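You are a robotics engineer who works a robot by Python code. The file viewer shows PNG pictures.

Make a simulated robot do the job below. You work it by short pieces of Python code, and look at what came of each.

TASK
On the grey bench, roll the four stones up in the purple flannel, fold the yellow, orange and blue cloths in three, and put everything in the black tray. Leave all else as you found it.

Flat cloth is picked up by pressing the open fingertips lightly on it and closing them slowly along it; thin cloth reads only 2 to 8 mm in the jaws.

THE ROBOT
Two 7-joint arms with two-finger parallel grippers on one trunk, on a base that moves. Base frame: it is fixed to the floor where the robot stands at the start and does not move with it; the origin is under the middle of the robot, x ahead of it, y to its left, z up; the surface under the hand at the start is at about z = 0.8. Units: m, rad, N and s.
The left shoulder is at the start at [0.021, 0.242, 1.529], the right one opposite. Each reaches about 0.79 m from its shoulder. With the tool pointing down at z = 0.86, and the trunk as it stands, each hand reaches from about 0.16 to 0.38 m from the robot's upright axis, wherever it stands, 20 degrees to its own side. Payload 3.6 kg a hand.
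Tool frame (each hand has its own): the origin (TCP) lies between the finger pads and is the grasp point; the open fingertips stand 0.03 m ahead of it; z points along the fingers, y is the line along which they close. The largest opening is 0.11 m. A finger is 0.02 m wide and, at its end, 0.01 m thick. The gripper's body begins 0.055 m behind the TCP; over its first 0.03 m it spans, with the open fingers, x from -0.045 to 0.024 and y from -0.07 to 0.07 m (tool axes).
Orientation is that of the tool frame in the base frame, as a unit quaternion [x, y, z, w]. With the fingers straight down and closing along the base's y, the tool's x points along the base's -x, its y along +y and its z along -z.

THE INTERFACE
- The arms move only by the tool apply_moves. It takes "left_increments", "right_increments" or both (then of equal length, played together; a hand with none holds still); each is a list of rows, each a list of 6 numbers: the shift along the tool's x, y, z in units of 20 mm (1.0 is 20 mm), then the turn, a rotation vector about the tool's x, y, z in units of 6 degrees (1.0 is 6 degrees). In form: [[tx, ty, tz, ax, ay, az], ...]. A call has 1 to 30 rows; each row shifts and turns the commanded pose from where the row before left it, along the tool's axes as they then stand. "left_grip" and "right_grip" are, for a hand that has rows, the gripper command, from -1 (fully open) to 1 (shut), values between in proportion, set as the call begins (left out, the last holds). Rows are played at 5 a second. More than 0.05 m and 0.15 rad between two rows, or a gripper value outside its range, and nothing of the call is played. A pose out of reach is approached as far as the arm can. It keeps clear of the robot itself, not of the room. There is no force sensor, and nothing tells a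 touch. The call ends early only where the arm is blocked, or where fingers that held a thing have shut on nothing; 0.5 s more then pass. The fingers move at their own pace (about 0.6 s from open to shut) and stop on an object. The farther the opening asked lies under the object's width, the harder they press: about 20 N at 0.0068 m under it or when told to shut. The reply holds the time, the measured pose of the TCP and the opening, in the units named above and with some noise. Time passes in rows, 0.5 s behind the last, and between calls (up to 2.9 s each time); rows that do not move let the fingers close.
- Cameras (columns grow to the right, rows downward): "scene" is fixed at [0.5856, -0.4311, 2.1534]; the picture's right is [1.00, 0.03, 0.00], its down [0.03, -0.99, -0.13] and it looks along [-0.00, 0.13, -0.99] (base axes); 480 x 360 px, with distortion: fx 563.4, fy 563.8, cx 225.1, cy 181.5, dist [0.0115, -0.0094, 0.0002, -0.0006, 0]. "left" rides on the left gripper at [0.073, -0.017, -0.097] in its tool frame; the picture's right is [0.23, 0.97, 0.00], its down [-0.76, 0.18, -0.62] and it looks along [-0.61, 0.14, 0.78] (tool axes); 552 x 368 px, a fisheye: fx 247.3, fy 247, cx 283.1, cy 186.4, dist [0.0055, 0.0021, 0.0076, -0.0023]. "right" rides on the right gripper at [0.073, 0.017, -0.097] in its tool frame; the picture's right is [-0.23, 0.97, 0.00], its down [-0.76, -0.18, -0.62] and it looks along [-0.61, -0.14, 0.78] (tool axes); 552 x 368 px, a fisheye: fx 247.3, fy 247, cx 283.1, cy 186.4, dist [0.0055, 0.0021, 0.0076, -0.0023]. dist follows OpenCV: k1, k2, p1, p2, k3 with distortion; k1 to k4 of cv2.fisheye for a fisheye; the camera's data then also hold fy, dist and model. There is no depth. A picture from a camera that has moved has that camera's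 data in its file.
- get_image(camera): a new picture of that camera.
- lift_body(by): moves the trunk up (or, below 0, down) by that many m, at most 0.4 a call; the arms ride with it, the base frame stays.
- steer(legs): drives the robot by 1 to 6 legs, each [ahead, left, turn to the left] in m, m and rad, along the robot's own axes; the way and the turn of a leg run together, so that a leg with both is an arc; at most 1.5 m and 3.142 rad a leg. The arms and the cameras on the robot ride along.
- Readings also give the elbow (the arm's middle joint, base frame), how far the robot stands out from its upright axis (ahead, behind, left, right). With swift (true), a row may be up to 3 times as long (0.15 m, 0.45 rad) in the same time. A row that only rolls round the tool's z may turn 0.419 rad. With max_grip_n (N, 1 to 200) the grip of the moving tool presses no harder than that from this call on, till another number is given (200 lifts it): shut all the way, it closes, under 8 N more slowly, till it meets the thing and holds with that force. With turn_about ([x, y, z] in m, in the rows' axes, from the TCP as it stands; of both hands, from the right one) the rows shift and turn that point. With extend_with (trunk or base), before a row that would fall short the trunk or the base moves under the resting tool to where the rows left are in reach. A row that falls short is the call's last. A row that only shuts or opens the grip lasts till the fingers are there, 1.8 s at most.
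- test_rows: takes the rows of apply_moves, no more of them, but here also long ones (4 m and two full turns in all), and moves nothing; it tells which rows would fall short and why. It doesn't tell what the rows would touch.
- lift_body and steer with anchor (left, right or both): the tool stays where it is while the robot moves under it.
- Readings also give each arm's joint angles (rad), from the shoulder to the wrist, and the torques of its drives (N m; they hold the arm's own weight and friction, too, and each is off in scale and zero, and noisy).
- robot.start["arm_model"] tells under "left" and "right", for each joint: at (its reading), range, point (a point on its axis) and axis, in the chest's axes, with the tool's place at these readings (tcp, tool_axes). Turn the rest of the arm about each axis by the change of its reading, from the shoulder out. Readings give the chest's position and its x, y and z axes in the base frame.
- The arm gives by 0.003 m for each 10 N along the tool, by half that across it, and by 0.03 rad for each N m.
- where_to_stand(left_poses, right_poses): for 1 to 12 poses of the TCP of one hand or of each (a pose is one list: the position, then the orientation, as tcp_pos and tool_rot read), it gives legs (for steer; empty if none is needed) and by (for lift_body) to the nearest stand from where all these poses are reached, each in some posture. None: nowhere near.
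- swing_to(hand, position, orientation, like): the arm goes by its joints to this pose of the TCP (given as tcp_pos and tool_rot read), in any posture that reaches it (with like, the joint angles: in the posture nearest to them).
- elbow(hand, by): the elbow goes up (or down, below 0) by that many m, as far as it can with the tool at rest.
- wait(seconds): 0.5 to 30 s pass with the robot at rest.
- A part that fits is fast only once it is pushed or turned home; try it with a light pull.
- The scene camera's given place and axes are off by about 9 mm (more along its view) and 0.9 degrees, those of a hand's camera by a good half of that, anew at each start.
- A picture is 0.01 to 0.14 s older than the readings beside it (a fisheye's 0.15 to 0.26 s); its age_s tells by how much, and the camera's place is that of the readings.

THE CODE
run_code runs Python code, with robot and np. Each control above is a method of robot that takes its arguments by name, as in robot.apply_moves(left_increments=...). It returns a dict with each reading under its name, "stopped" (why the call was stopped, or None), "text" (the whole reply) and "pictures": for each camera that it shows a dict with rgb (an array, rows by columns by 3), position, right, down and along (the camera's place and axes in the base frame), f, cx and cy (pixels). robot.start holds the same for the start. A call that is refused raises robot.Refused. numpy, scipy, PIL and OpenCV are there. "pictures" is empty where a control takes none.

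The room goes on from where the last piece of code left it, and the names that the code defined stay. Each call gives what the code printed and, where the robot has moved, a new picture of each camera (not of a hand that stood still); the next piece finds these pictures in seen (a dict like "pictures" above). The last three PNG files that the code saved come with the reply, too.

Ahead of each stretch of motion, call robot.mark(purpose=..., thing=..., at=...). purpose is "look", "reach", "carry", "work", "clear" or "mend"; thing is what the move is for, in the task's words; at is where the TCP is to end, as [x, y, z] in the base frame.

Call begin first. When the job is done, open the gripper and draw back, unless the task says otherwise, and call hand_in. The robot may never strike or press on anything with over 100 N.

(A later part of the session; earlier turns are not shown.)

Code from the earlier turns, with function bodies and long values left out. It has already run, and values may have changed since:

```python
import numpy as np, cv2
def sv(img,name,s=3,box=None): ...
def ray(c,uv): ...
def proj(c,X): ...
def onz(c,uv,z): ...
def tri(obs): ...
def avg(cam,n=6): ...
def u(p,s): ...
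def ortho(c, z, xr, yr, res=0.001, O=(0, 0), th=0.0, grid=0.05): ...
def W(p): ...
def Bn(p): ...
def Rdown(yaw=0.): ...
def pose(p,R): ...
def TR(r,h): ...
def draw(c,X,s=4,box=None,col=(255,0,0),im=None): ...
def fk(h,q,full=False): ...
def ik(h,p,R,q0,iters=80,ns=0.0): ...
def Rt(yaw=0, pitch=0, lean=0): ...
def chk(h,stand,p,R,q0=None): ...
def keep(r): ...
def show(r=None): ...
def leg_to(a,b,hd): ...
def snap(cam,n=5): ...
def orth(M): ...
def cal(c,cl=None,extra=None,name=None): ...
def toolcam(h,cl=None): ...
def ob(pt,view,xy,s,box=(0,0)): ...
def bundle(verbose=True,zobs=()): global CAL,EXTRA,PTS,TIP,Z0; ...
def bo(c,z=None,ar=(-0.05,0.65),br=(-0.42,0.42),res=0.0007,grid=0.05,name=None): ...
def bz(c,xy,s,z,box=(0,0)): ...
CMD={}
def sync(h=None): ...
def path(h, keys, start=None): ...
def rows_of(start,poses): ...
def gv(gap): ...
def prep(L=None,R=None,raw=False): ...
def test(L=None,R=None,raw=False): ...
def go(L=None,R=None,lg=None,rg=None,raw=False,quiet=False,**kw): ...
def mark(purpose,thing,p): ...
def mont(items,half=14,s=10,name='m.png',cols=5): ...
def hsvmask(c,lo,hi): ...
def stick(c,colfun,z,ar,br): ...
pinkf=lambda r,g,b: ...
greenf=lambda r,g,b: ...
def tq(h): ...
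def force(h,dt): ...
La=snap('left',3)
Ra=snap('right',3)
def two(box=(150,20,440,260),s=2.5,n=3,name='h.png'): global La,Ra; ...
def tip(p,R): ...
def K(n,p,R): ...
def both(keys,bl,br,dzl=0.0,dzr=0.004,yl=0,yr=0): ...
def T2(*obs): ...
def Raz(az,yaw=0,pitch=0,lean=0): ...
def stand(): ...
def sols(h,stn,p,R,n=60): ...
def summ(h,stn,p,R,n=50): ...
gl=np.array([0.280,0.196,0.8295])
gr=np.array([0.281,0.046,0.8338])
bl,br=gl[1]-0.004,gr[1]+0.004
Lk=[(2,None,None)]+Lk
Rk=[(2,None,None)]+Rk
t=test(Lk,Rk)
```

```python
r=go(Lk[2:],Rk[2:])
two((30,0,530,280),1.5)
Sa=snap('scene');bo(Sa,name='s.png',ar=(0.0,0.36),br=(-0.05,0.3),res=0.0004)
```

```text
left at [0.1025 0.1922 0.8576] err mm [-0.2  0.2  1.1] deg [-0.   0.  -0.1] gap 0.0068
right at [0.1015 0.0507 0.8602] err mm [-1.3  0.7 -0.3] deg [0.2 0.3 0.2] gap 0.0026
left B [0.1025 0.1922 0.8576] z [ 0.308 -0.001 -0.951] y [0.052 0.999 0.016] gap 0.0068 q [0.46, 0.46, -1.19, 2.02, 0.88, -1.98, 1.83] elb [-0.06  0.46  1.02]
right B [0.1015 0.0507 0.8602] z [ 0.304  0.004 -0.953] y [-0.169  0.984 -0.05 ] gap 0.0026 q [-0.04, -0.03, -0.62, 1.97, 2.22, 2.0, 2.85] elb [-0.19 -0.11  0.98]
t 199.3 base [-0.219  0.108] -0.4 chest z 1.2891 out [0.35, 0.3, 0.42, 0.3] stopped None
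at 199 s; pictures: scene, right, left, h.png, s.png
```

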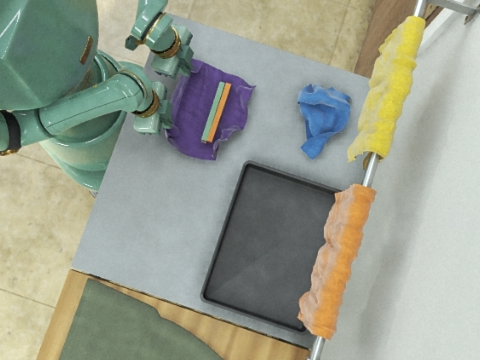

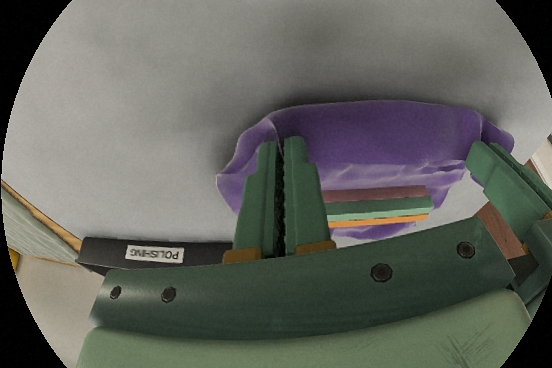

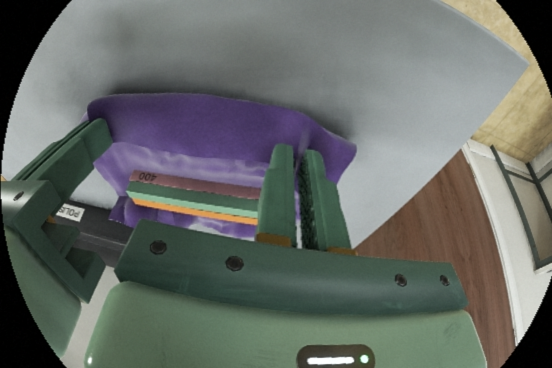

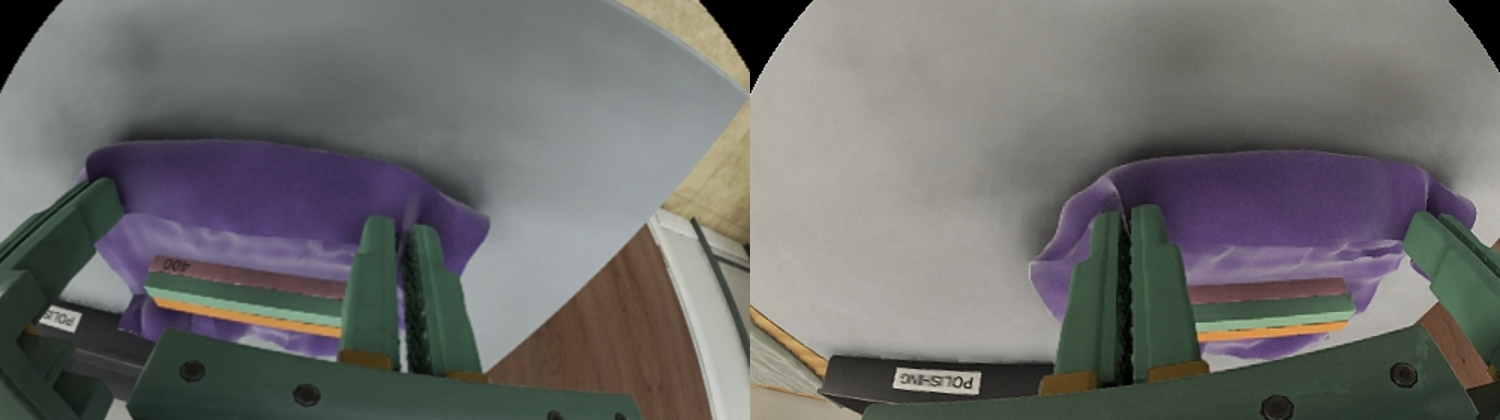

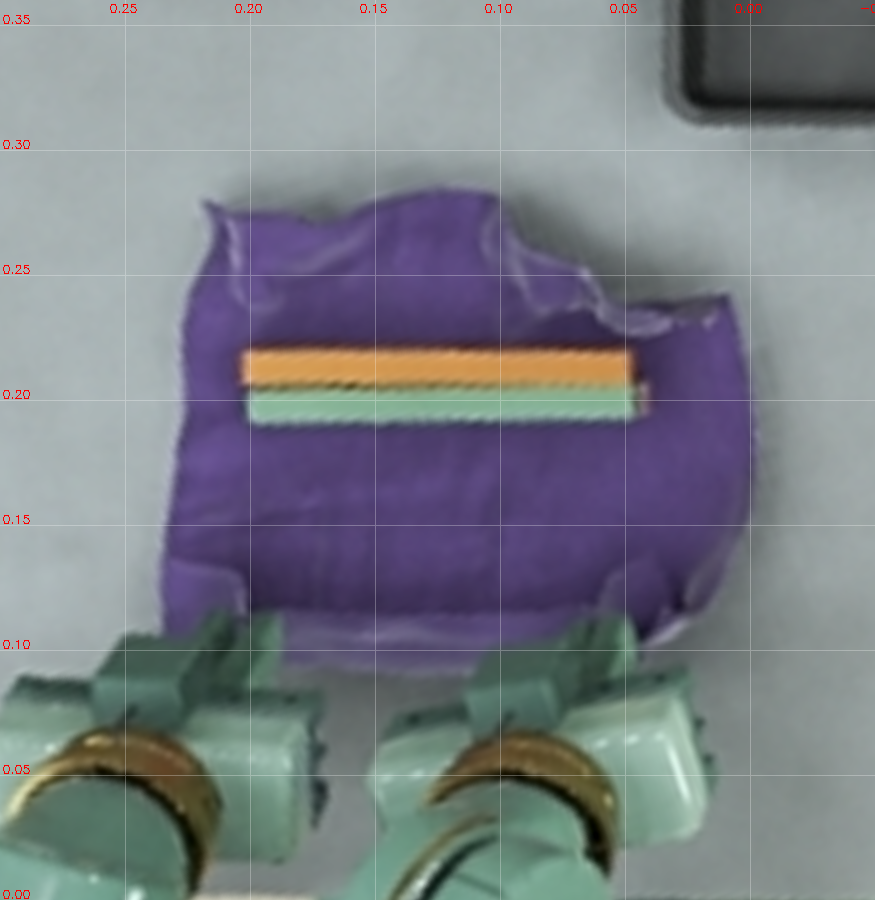

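```python
Lk,Rk=both([(4,0.14,0.862,12),(4,0.19,0.873,2),(4,0.232,0.852,-10),(4,0.246,0.824,-18)],bl+0.002,br-0.002,0,0.004,0,3)
t=test(Lk,Rk)
if 'every row' in t:
    mark('work','purple flannel',Lk[-1][1])
    r=go(Lk,Rk,quiet=True)
    two((30,0,530,280),1.5)
    Sa=snap('scene');bo(Sa,name='s.png',ar=(0.0,0.36),br=(-0.05,0.3),res=0.0004)
```

```text
TEST every row is in reach
STOPPED stopped in row 5 (left hand): the held thing left the tool; the commanded pose is now the measured one
time_s: 200.7
left_tcp_pos: [0.5409, 0.0141, 0.8936]
left_tool_rot: [0.143, 0.985, -0.016, 0.096]
left_finger_gap: 0.0
left_joint angles: [0.548, 0.41, -1.047, 1.974, 1.21, -2.162, 1.885]
left_joint torques: [10.58, -1.1, 4.2, 5.07, -0.22, -0.01, 0.03]
left_elbow: [0.456, 0.3059, 1.032]
right_tcp_pos: [0.4984, -0.1261, 0.8969]
right_tool_rot: [0.12, 0.988, -0.017, 0.095]
right_finger_gap: 0.0023
right_joint angles: [0.161, -0.073, -0.569, 1.92, 2.122, 2.381, 2.712]
right_joint torques: [8.63, -4.55, 0.58, 4.83, 0.05, -0.14, -0.01]
right_elbow: [0.202, -0.1869, 0.9811]
left joints allow a turn about the tool's z of: [5.061, -1.571]
right joints allow a turn about the tool's z of: [0.0, -6.283]
trunk travel left (down, up): [-0.403, 0.36]
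robot x, y, heading: [0.1735, 0.0352, -0.3]
stands out: [0.39, 0.3, 0.41, 0.3]
chest position: [0.1939, 0.0283, 1.2891]
chest axes: [[0.9526, -0.2955, -0.0719], [0.2962, 0.9551, 0.0001], [0.0687, -0.0214, 0.9974]]
stopped in row 5 (left hand): the held thing left the tool; the commanded pose is now the measured one
left at [0.1386 0.1945 0.8936] err mm [0. 0. 0.] deg [0. 0. 0.] gap 0.0
right at [0.1384 0.048  0.8969] err mm [0. 0. 0.] deg [0. 0. 0.] gap 0.0023
at 201 s; pictures: scene, right, left, h.png, s.png
```

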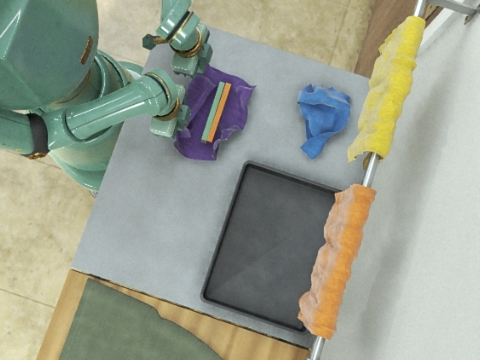

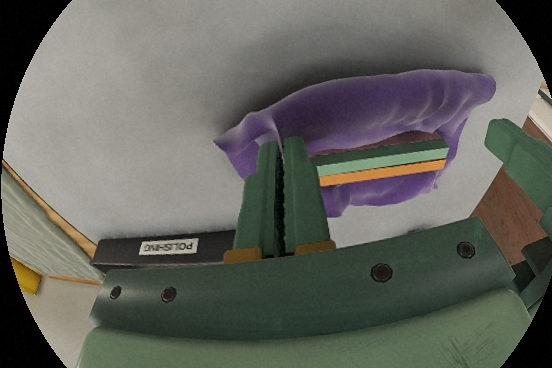

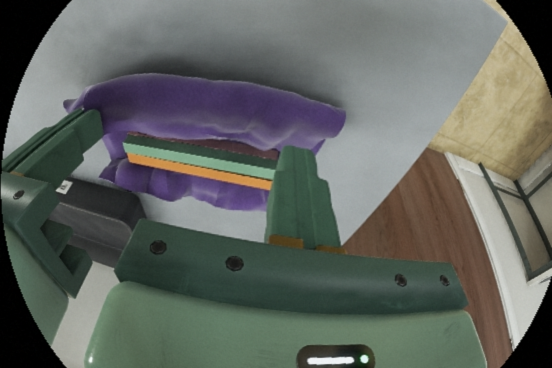

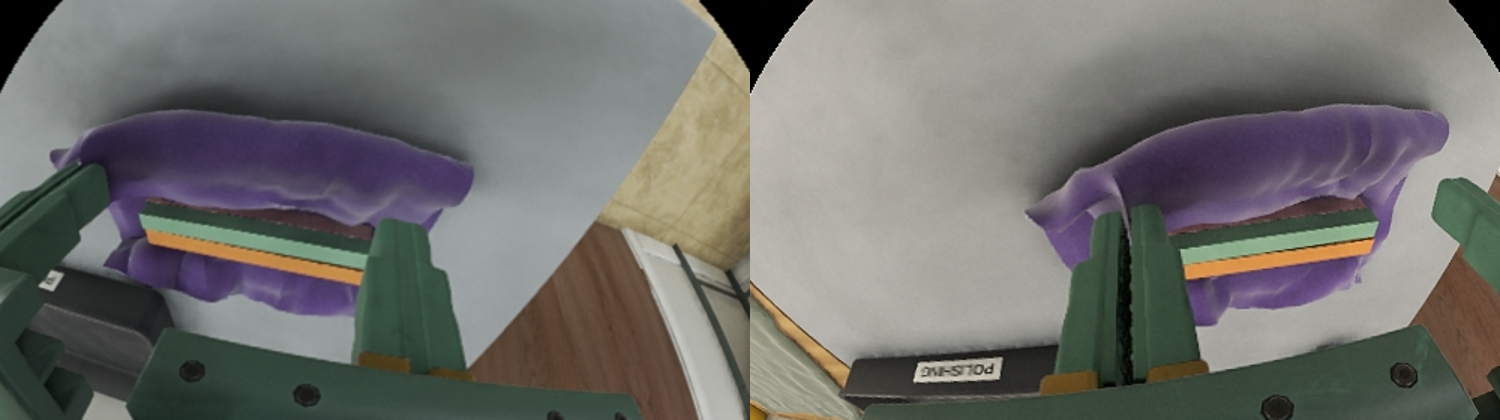

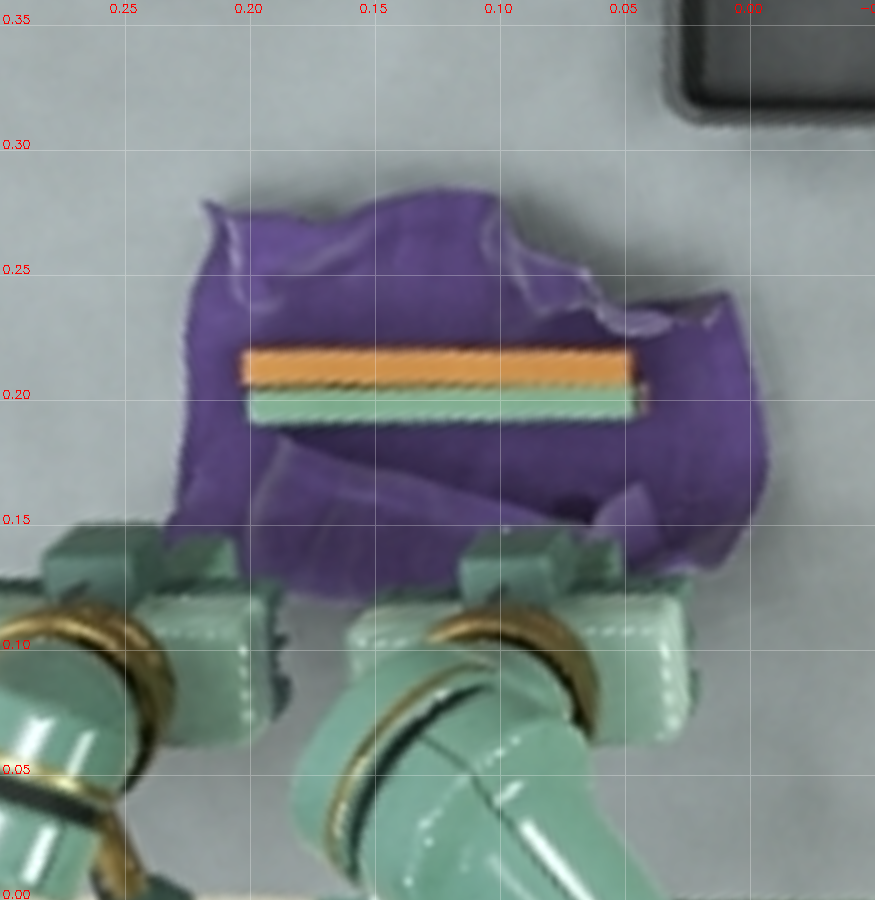

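```python
for pt,yw,a in((14,12,0.062),(10,14,0.065),(8,16,0.07),(5,16,0.075)):
    Rk=[K(5,(0.105,0.042,0.85),Rt(yw*0.7,pt)),K(6,(a,0.036,0.824),Rt(yw,pt))]
    Lk=[K(17,(0.207,0.125,0.852),Rt(-90))]
    t=test(Lk,Rk)
    if 'every row' in t: break
print(pt,yw,a)
if 'every row' in t:
    mark('mend','four stones',(0.207,0.125,0.835))
    r=go(Lk,Rk,lg=0.046)
    two((30,0,530,280),1.5)
    Sa=snap('scene');bo(Sa,name='s.png',ar=(-0.02,0.34),br=(-0.05,0.3),res=0.0004)
```

```text
TEST every row is in reach
14 12 0.062
left at [0.207  0.1244 0.8823] err mm [-0.  -0.6  0.3] deg [ 0.1 -0.1 -0. ] gap 0.0461
right at [0.0547 0.0367 0.8532] err mm [-0.   0.7  0.1] deg [0.  0.  0.1] gap 0.0023
left B [0.207  0.1244 0.8823] z [ 0.001  0.002 -1.   ] y [ 1.    -0.001  0.001] gap 0.0461 q [0.87, 0.16, -1.19, 1.42, 1.44, -1.99, 0.18] elb [0.05 0.37 1.08]
right B [0.0547 0.0367 0.8532] z [ 0.242  0.001 -0.97 ] y [-0.203  0.978 -0.05 ] gap 0.0023 q [-0.19, -0.04, -0.59, 2.07, 2.16, 2.03, 2.74] elb [-0.24 -0.11  0.98]
t 204.6 base [-0.219  0.108] -0.4 chest z 1.2891 out [0.48, 0.3, 0.33, 0.3] stopped None
at 205 s; pictures: scene, right, left, h.png, s.png
```

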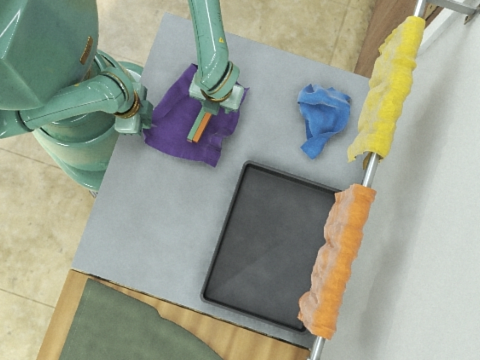

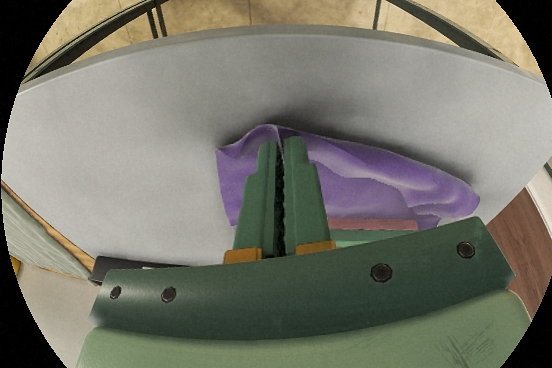

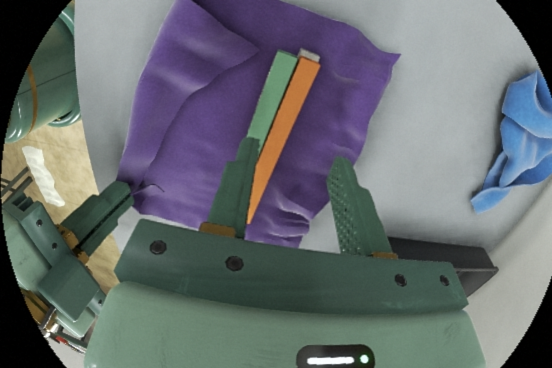

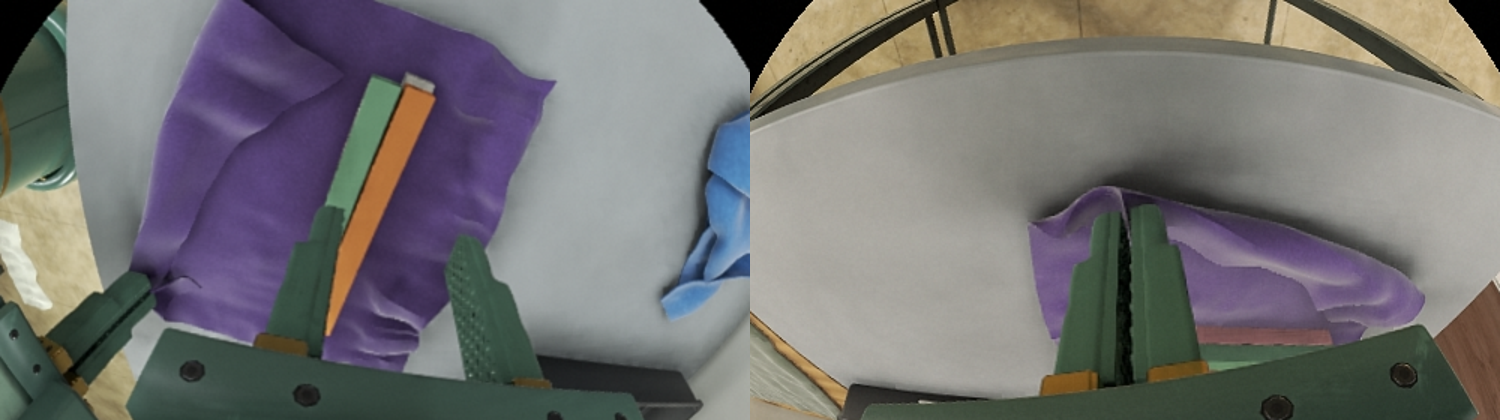

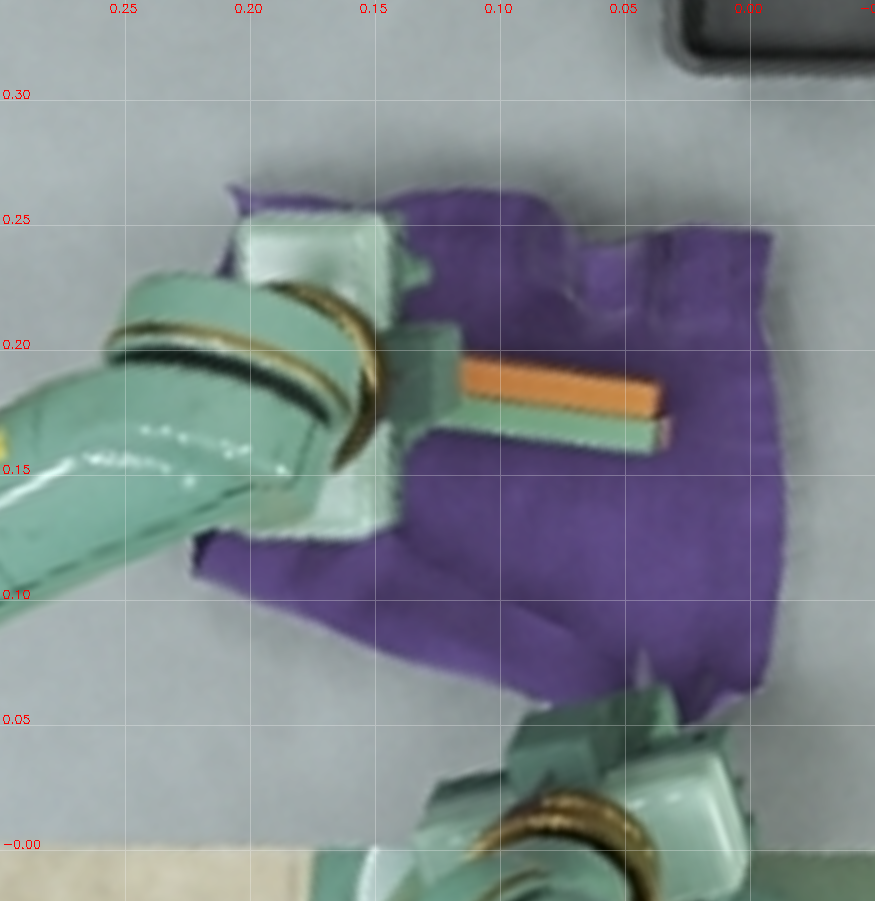

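```python
bo(La,z=0.806,name='l.png',ar=(0.02,0.3),br=(-0.02,0.27),res=0.0003)
sv(La['rgb'],'l2.png',4.5,(110,0,410,250))
sv(Ra['rgb'],'r.png',4.5,(200,100,500,250))
```

```text
at 205 s; pictures: l.png, l2.png, r.png
```

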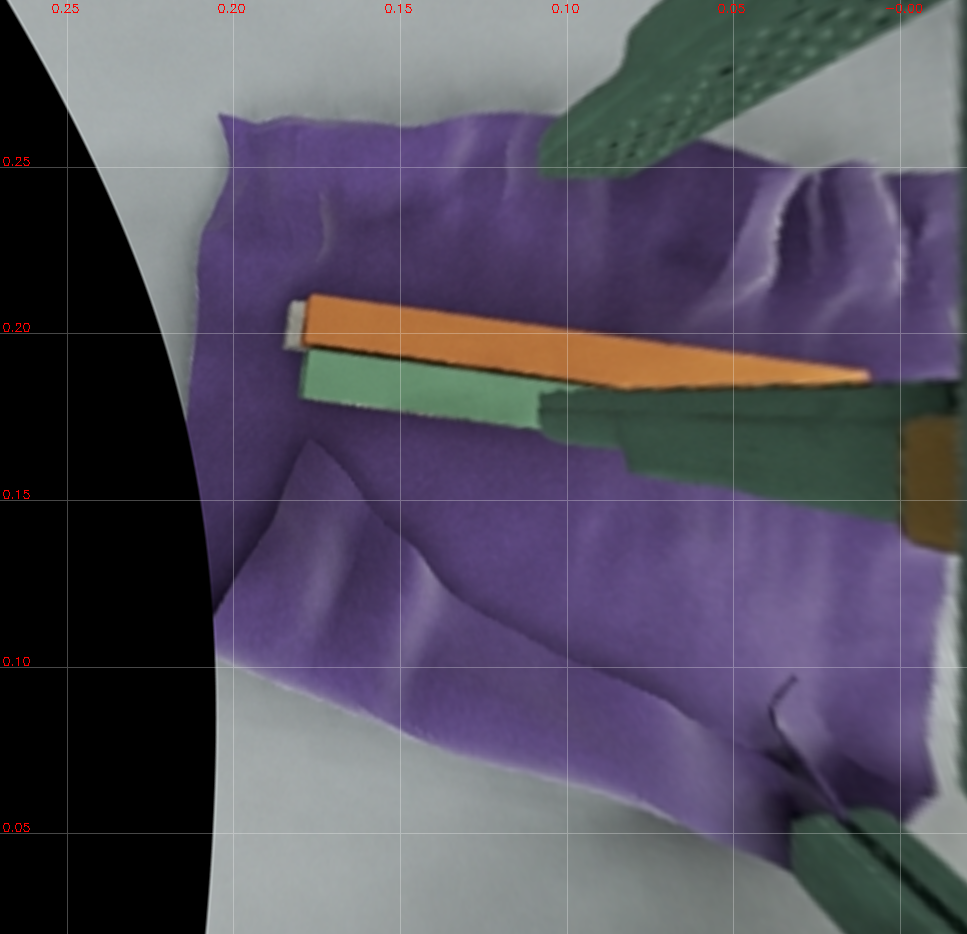

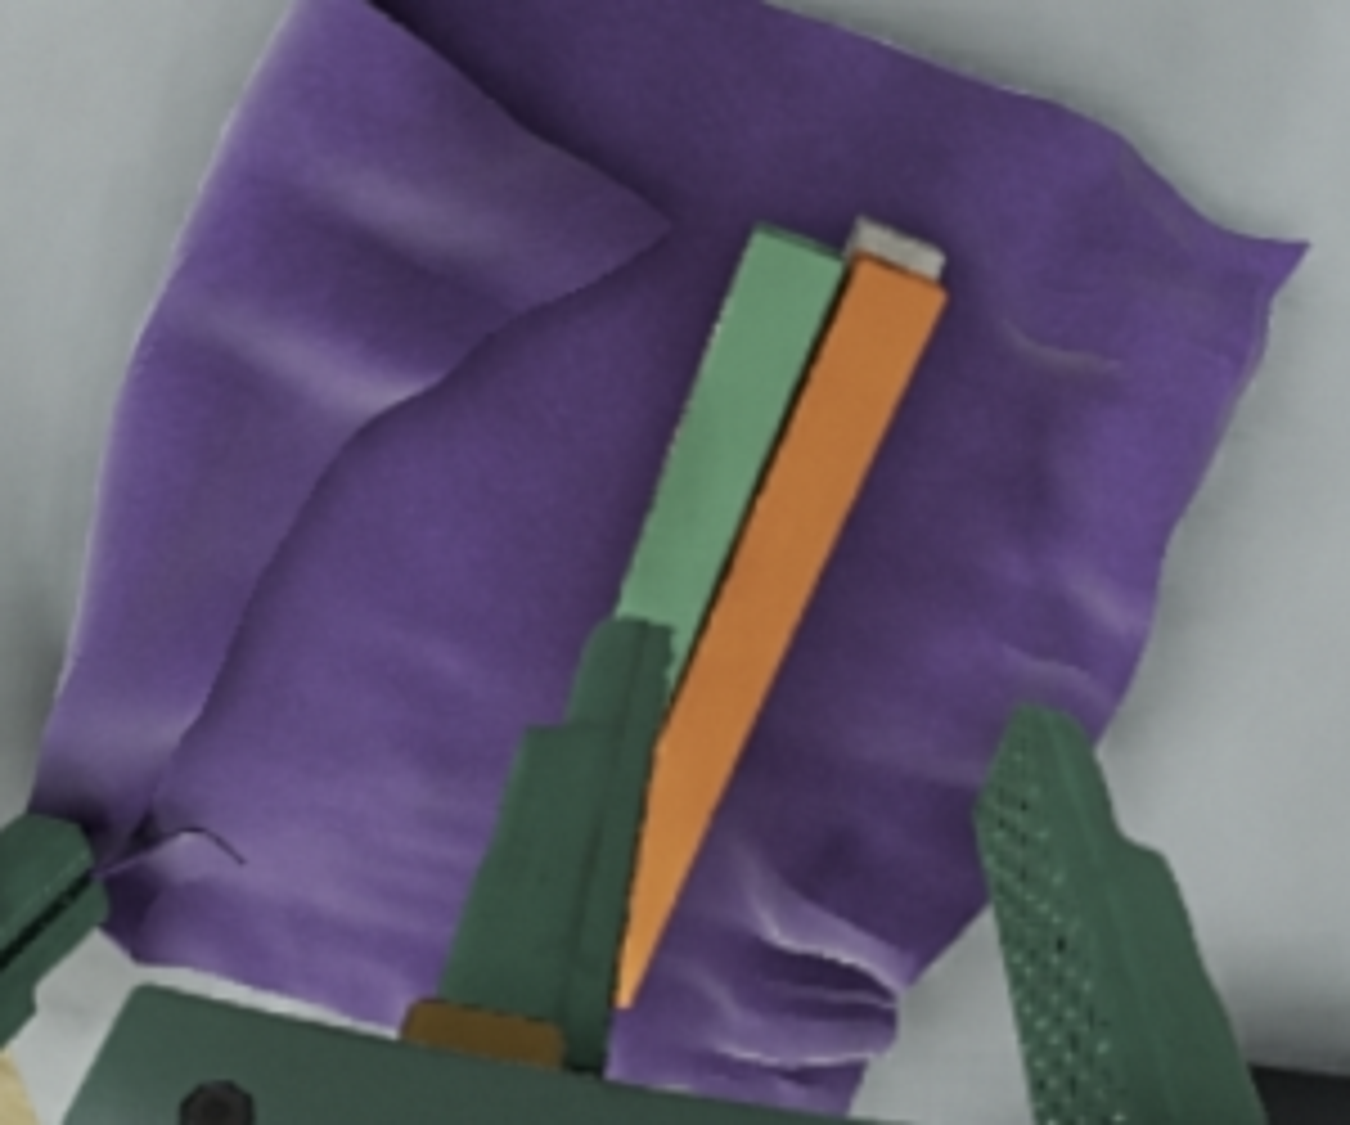

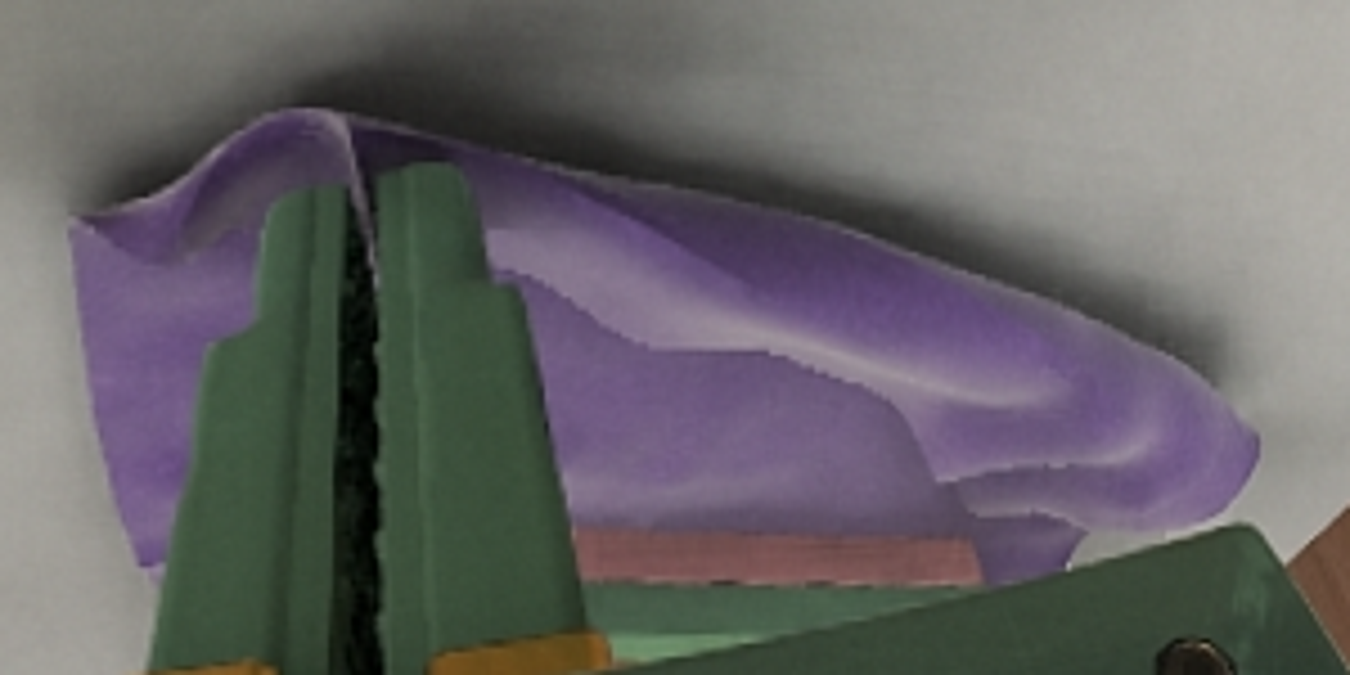

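```python
show()
```

```text
left B [0.207  0.1244 0.8823] z [ 0.001  0.002 -1.   ] y [ 1.    -0.001  0.001] gap 0.0461 q [0.87, 0.16, -1.19, 1.42, 1.44, -1.99, 0.18] elb [0.05 0.37 1.08]
right B [0.0547 0.0367 0.8532] z [ 0.242  0.001 -0.97 ] y [-0.203  0.978 -0.05 ] gap 0.0023 q [-0.19, -0.04, -0.59, 2.07, 2.16, 2.03, 2.74] elb [-0.24 -0.11  0.98]
t 204.6 base [-0.219  0.108] -0.4 chest z 1.2891 out [0.48, 0.3, 0.33, 0.3] stopped None
at 205 s; pictures: none, as the robot has not moved
```

```python
S=snap('scene',8); two((60,0,500,368),2.0)
m=bo(S,0.803,(-0.03,0.33),(-0.1,0.33),0.0005,name='s.png')
sv(S['rgb'],'sc.png',2.5)
```

```text
at 205 s; pictures: h.png, s.png, sc.png
```

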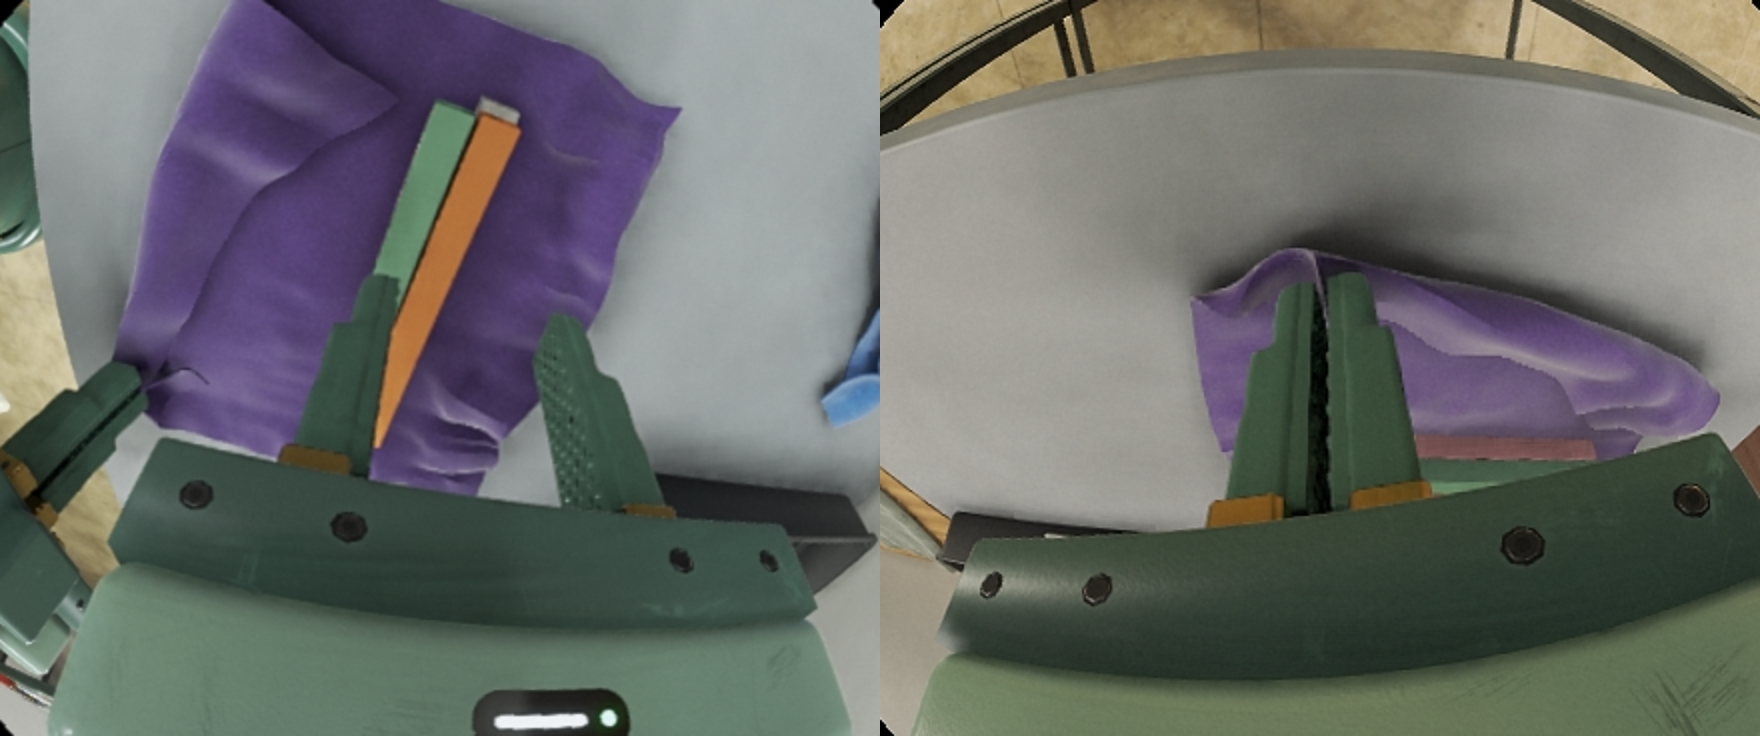

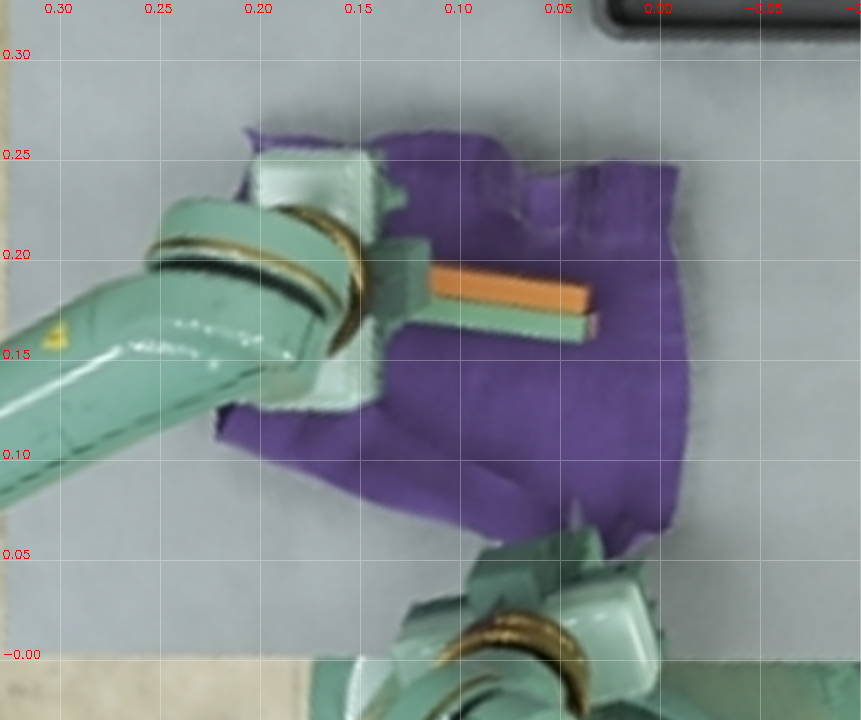

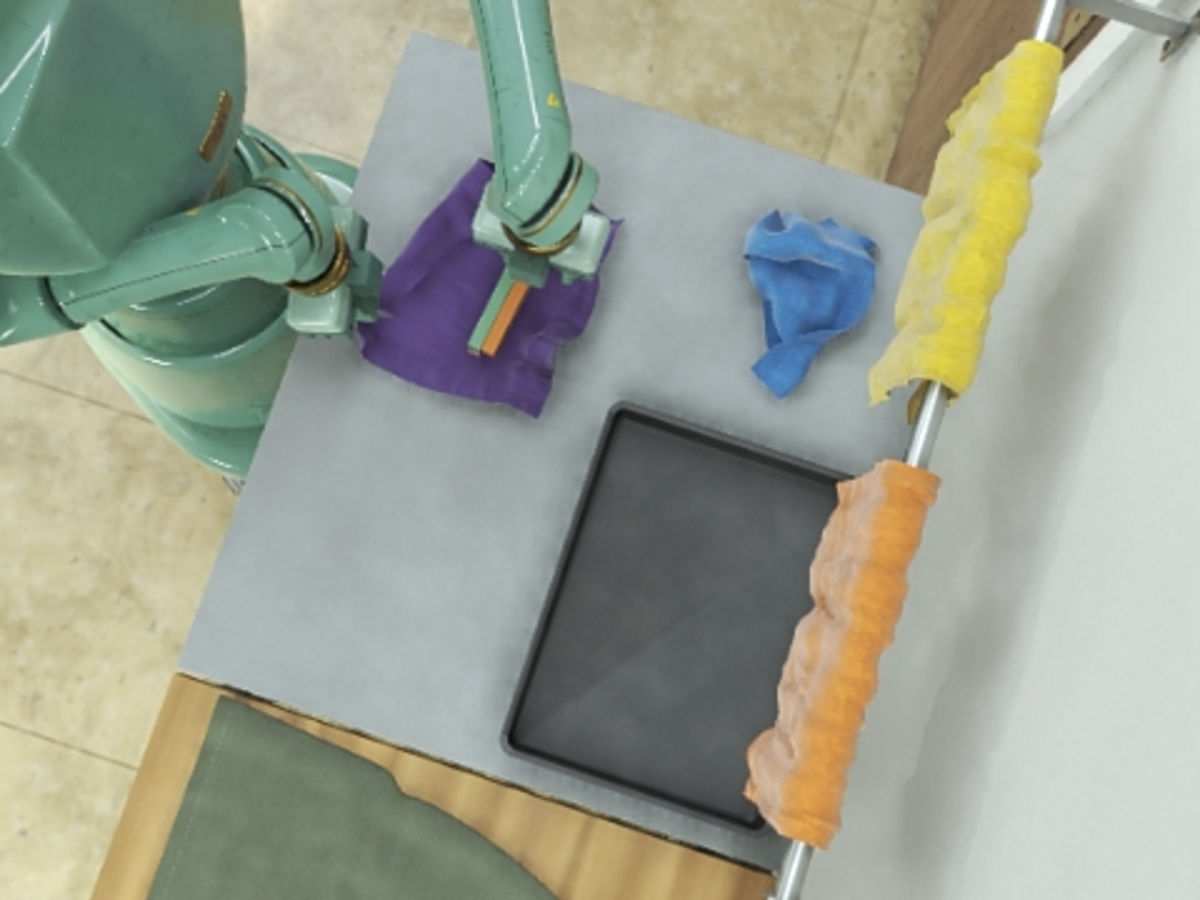

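```python
m=bo(La,0.807,(0.0,0.3),(-0.05,0.28),0.0004,grid=0.02,name='l.png')
m=bo(La,0.828,(0.1,0.3),(-0.0,0.24),0.0003,grid=0.02,name='l2.png')
sv(La['rgb'],'l3.png',4,(100,0,420,250))
```

```text
at 205 s; pictures: l.png, l2.png, l3.png
```

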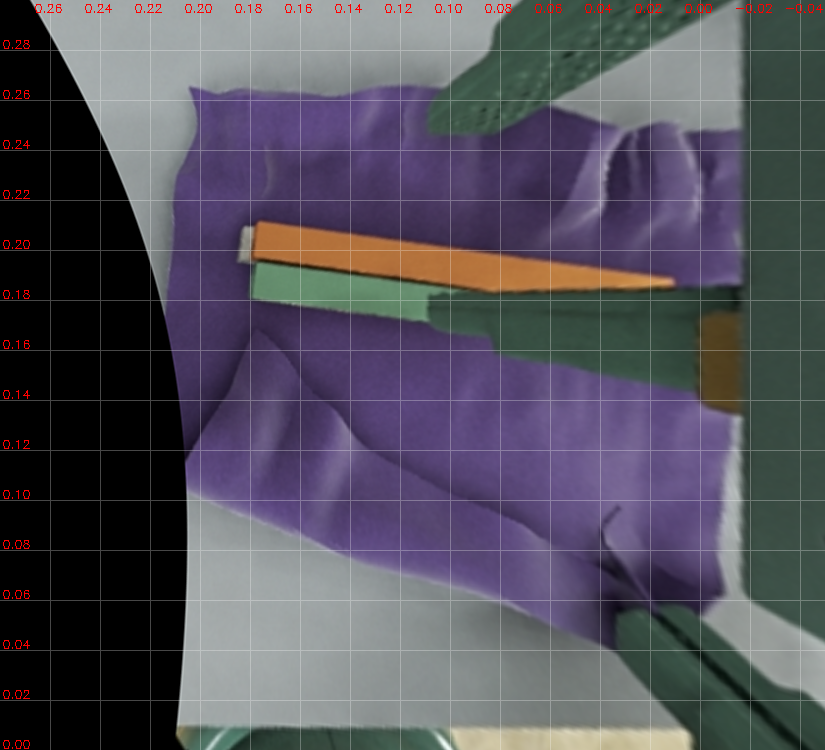

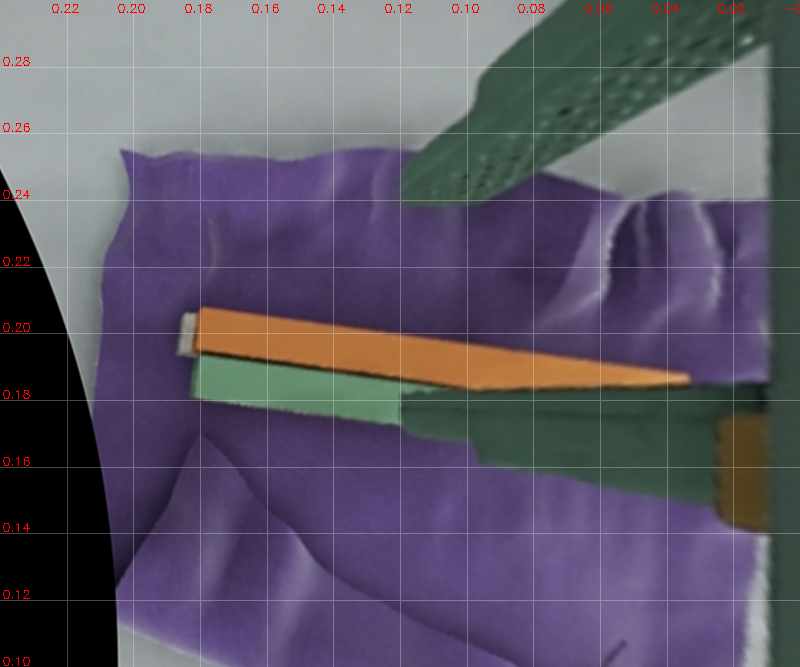

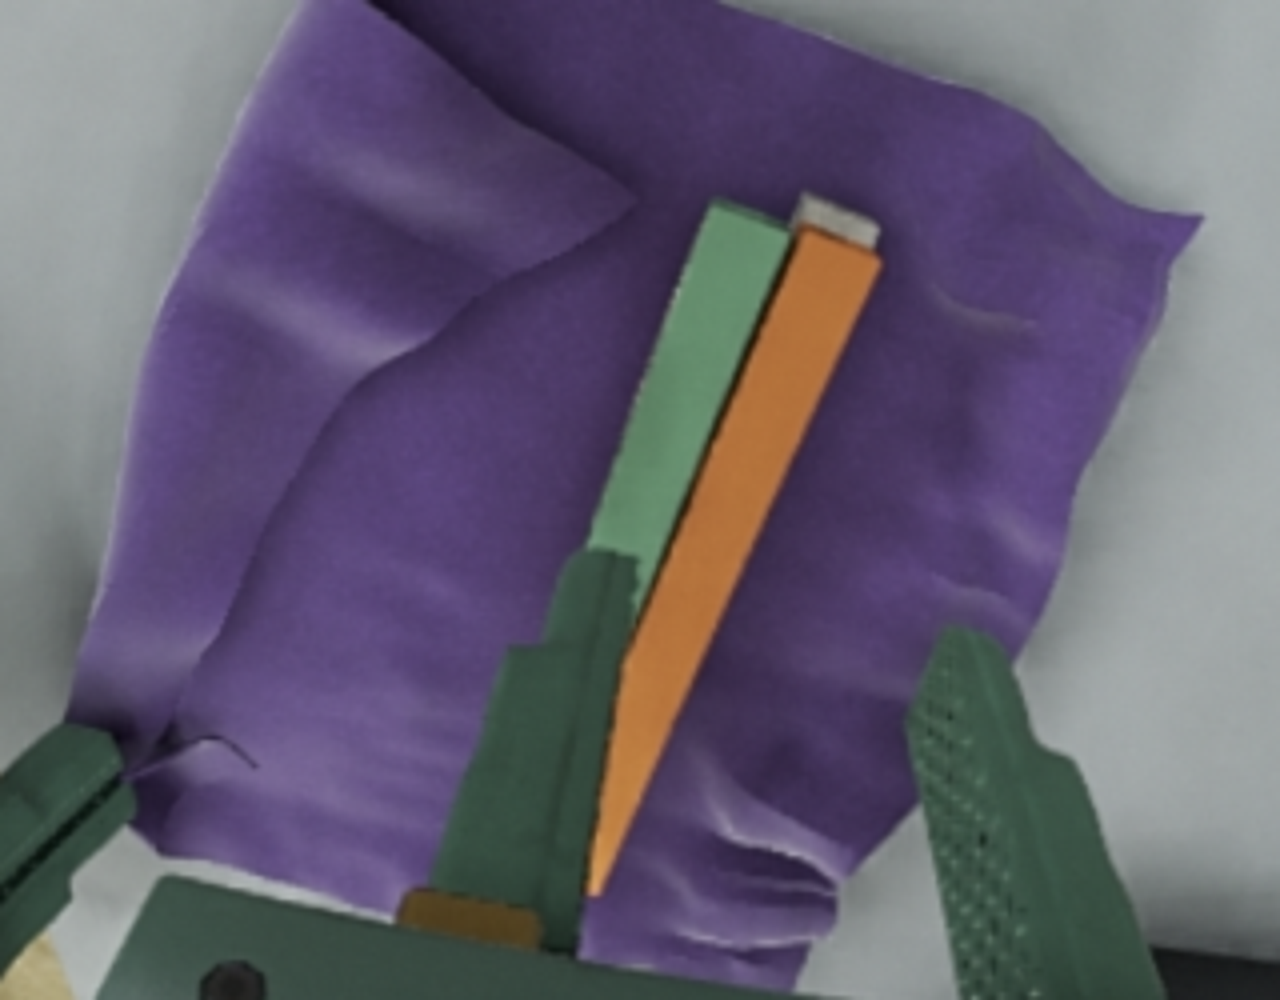

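```python
Rl=Rt(-40)
pr,Rr=CMD['right']; tr=pr+0.03*Rr[:,2]; print(tr)
L=[(5,(0.150,0.150,0.875),Rt(-62)),(4,(0.119,0.157,0.846),Rl)]
R=[K(9,tr,Rt(12,14,12))]
t=test(L,R)
t=test(L+[(2,(0.119,0.157,0.833),Rl)],None)
```

```text
[0.062 0.036 0.824]
TEST every row is in reach
TEST every row is in reach
at 205 s; pictures: scene
```

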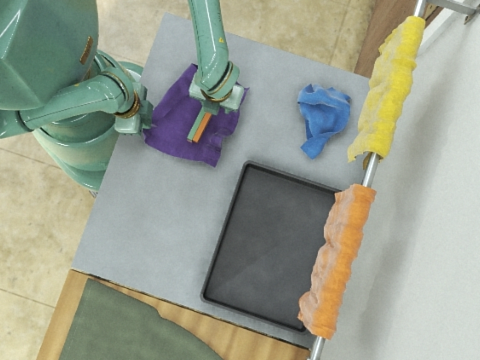

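```python
mark('mend','purple flannel, slipped left corner',(0.119,0.157,0.833))
L=[(5,(0.150,0.150,0.877),Rt(-62)),(4,(0.119,0.157,0.846),Rl)]
R=[K(9,tr,Rt(12,14,12))]
r=go(L,R,lg=0.06)
two((110,0,470,280),2.4)
m=bo(La,0.808,(0.04,0.24),(0.06,0.26),0.00025,grid=0.02,name='l.png')
```

```text
left at [0.1185 0.1575 0.8454] err mm [-0.5  0.5 -0.6] deg [0.2 0.2 0.1] gap 0.0601
right at [0.0551 0.0305 0.8525] err mm [0.2 0.8 0. ] deg [-0.1  0.1  0.2] gap 0.0023
left B [0.1185 0.1575 0.8454] z [-0.004  0.003 -1.   ] y [ 0.642  0.767 -0.   ] gap 0.0601 q [0.64, 0.32, -1.21, 1.73, 1.32, -2.02, 1.18] elb [-0.    0.42  1.04]
right B [0.0551 0.0305 0.8525] z [ 0.234  0.207 -0.95 ] y [-0.254  0.956  0.146] gap 0.0023 q [-0.26, -0.02, -0.44, 2.13, 2.5, 1.87, 2.68] elb [-0.25 -0.11  0.98]
t 206.9 base [-0.219  0.108] -0.4 chest z 1.289 out [0.4, 0.3, 0.38, 0.3] stopped None
at 207 s; pictures: scene, right, left, h.png, l.png
```

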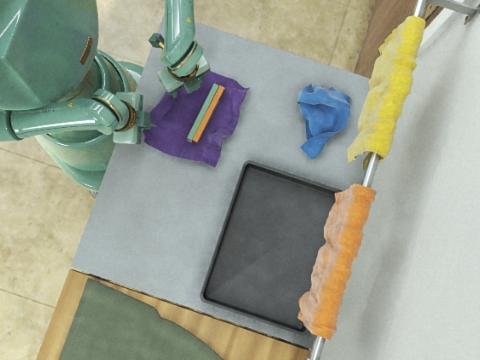

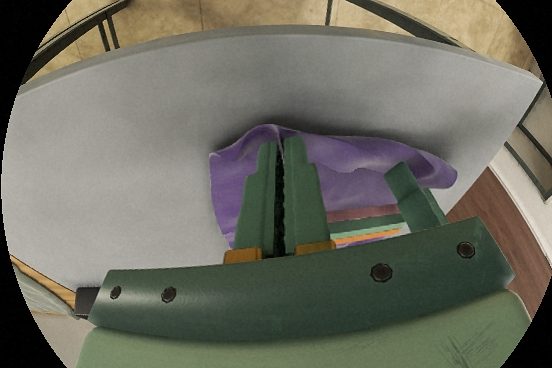

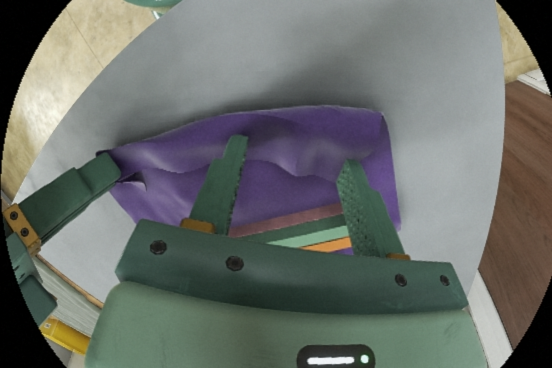

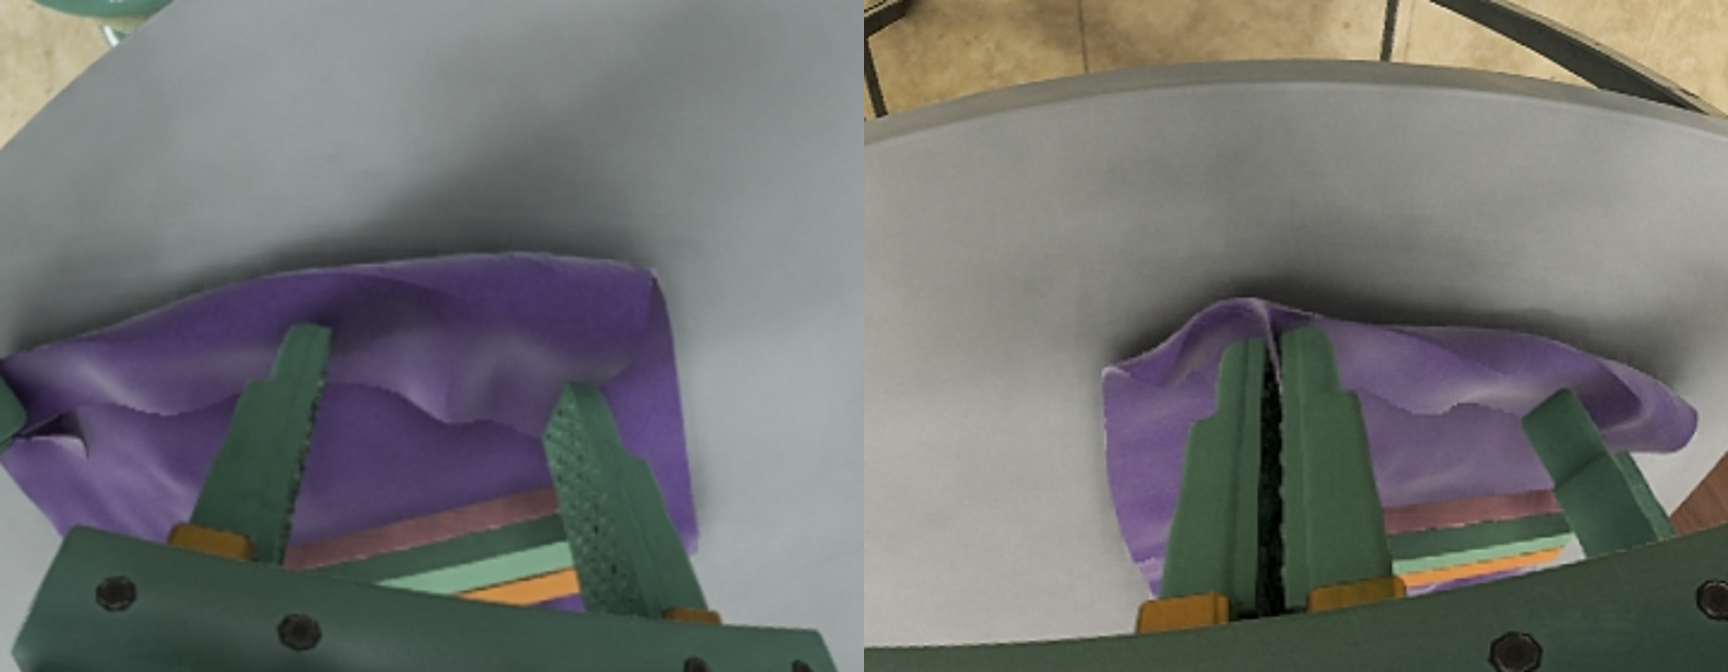

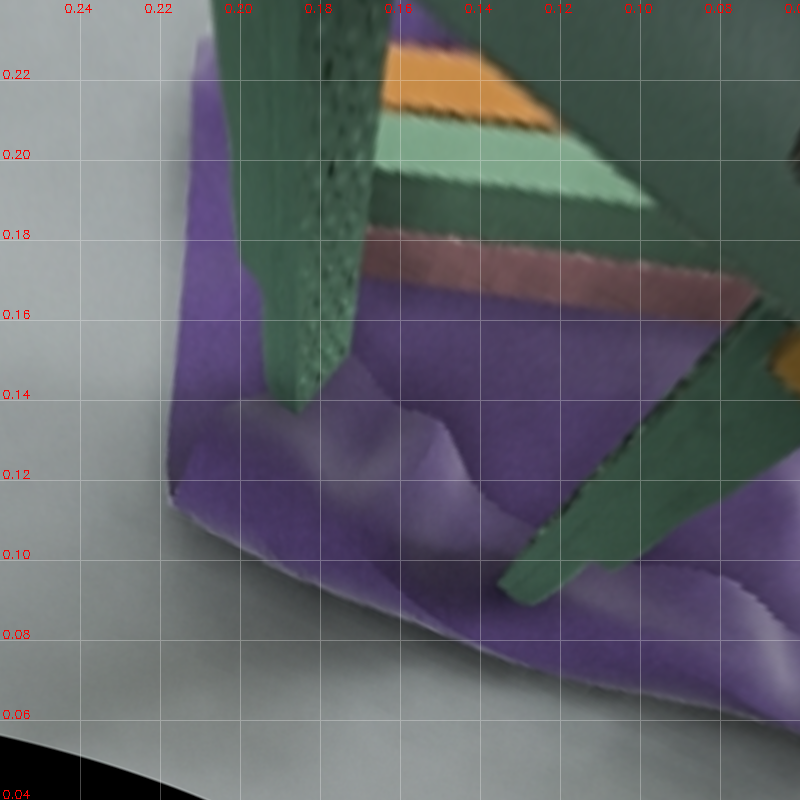

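```python
r=go([(2,(0.119,0.157,0.8335),Rl)],None,quiet=True)
r=go([(5,(0.117,0.155,0.8335),Rl),(2,None,None)],None,lg=0.0,max_grip_n=7.5,quiet=True)
two((110,0,470,280),2.4)
```

```text
left at [0.1193 0.1573 0.8334] err mm [ 0.3  0.3 -0.1] deg [ 0.2  0.2 -0. ] gap 0.0601
left at [0.1173 0.1552 0.8334] err mm [ 0.3  0.2 -0.1] deg [-0.2  0.2  0.1] gap 0.0029
at 213 s; pictures: scene, left, h.png
```

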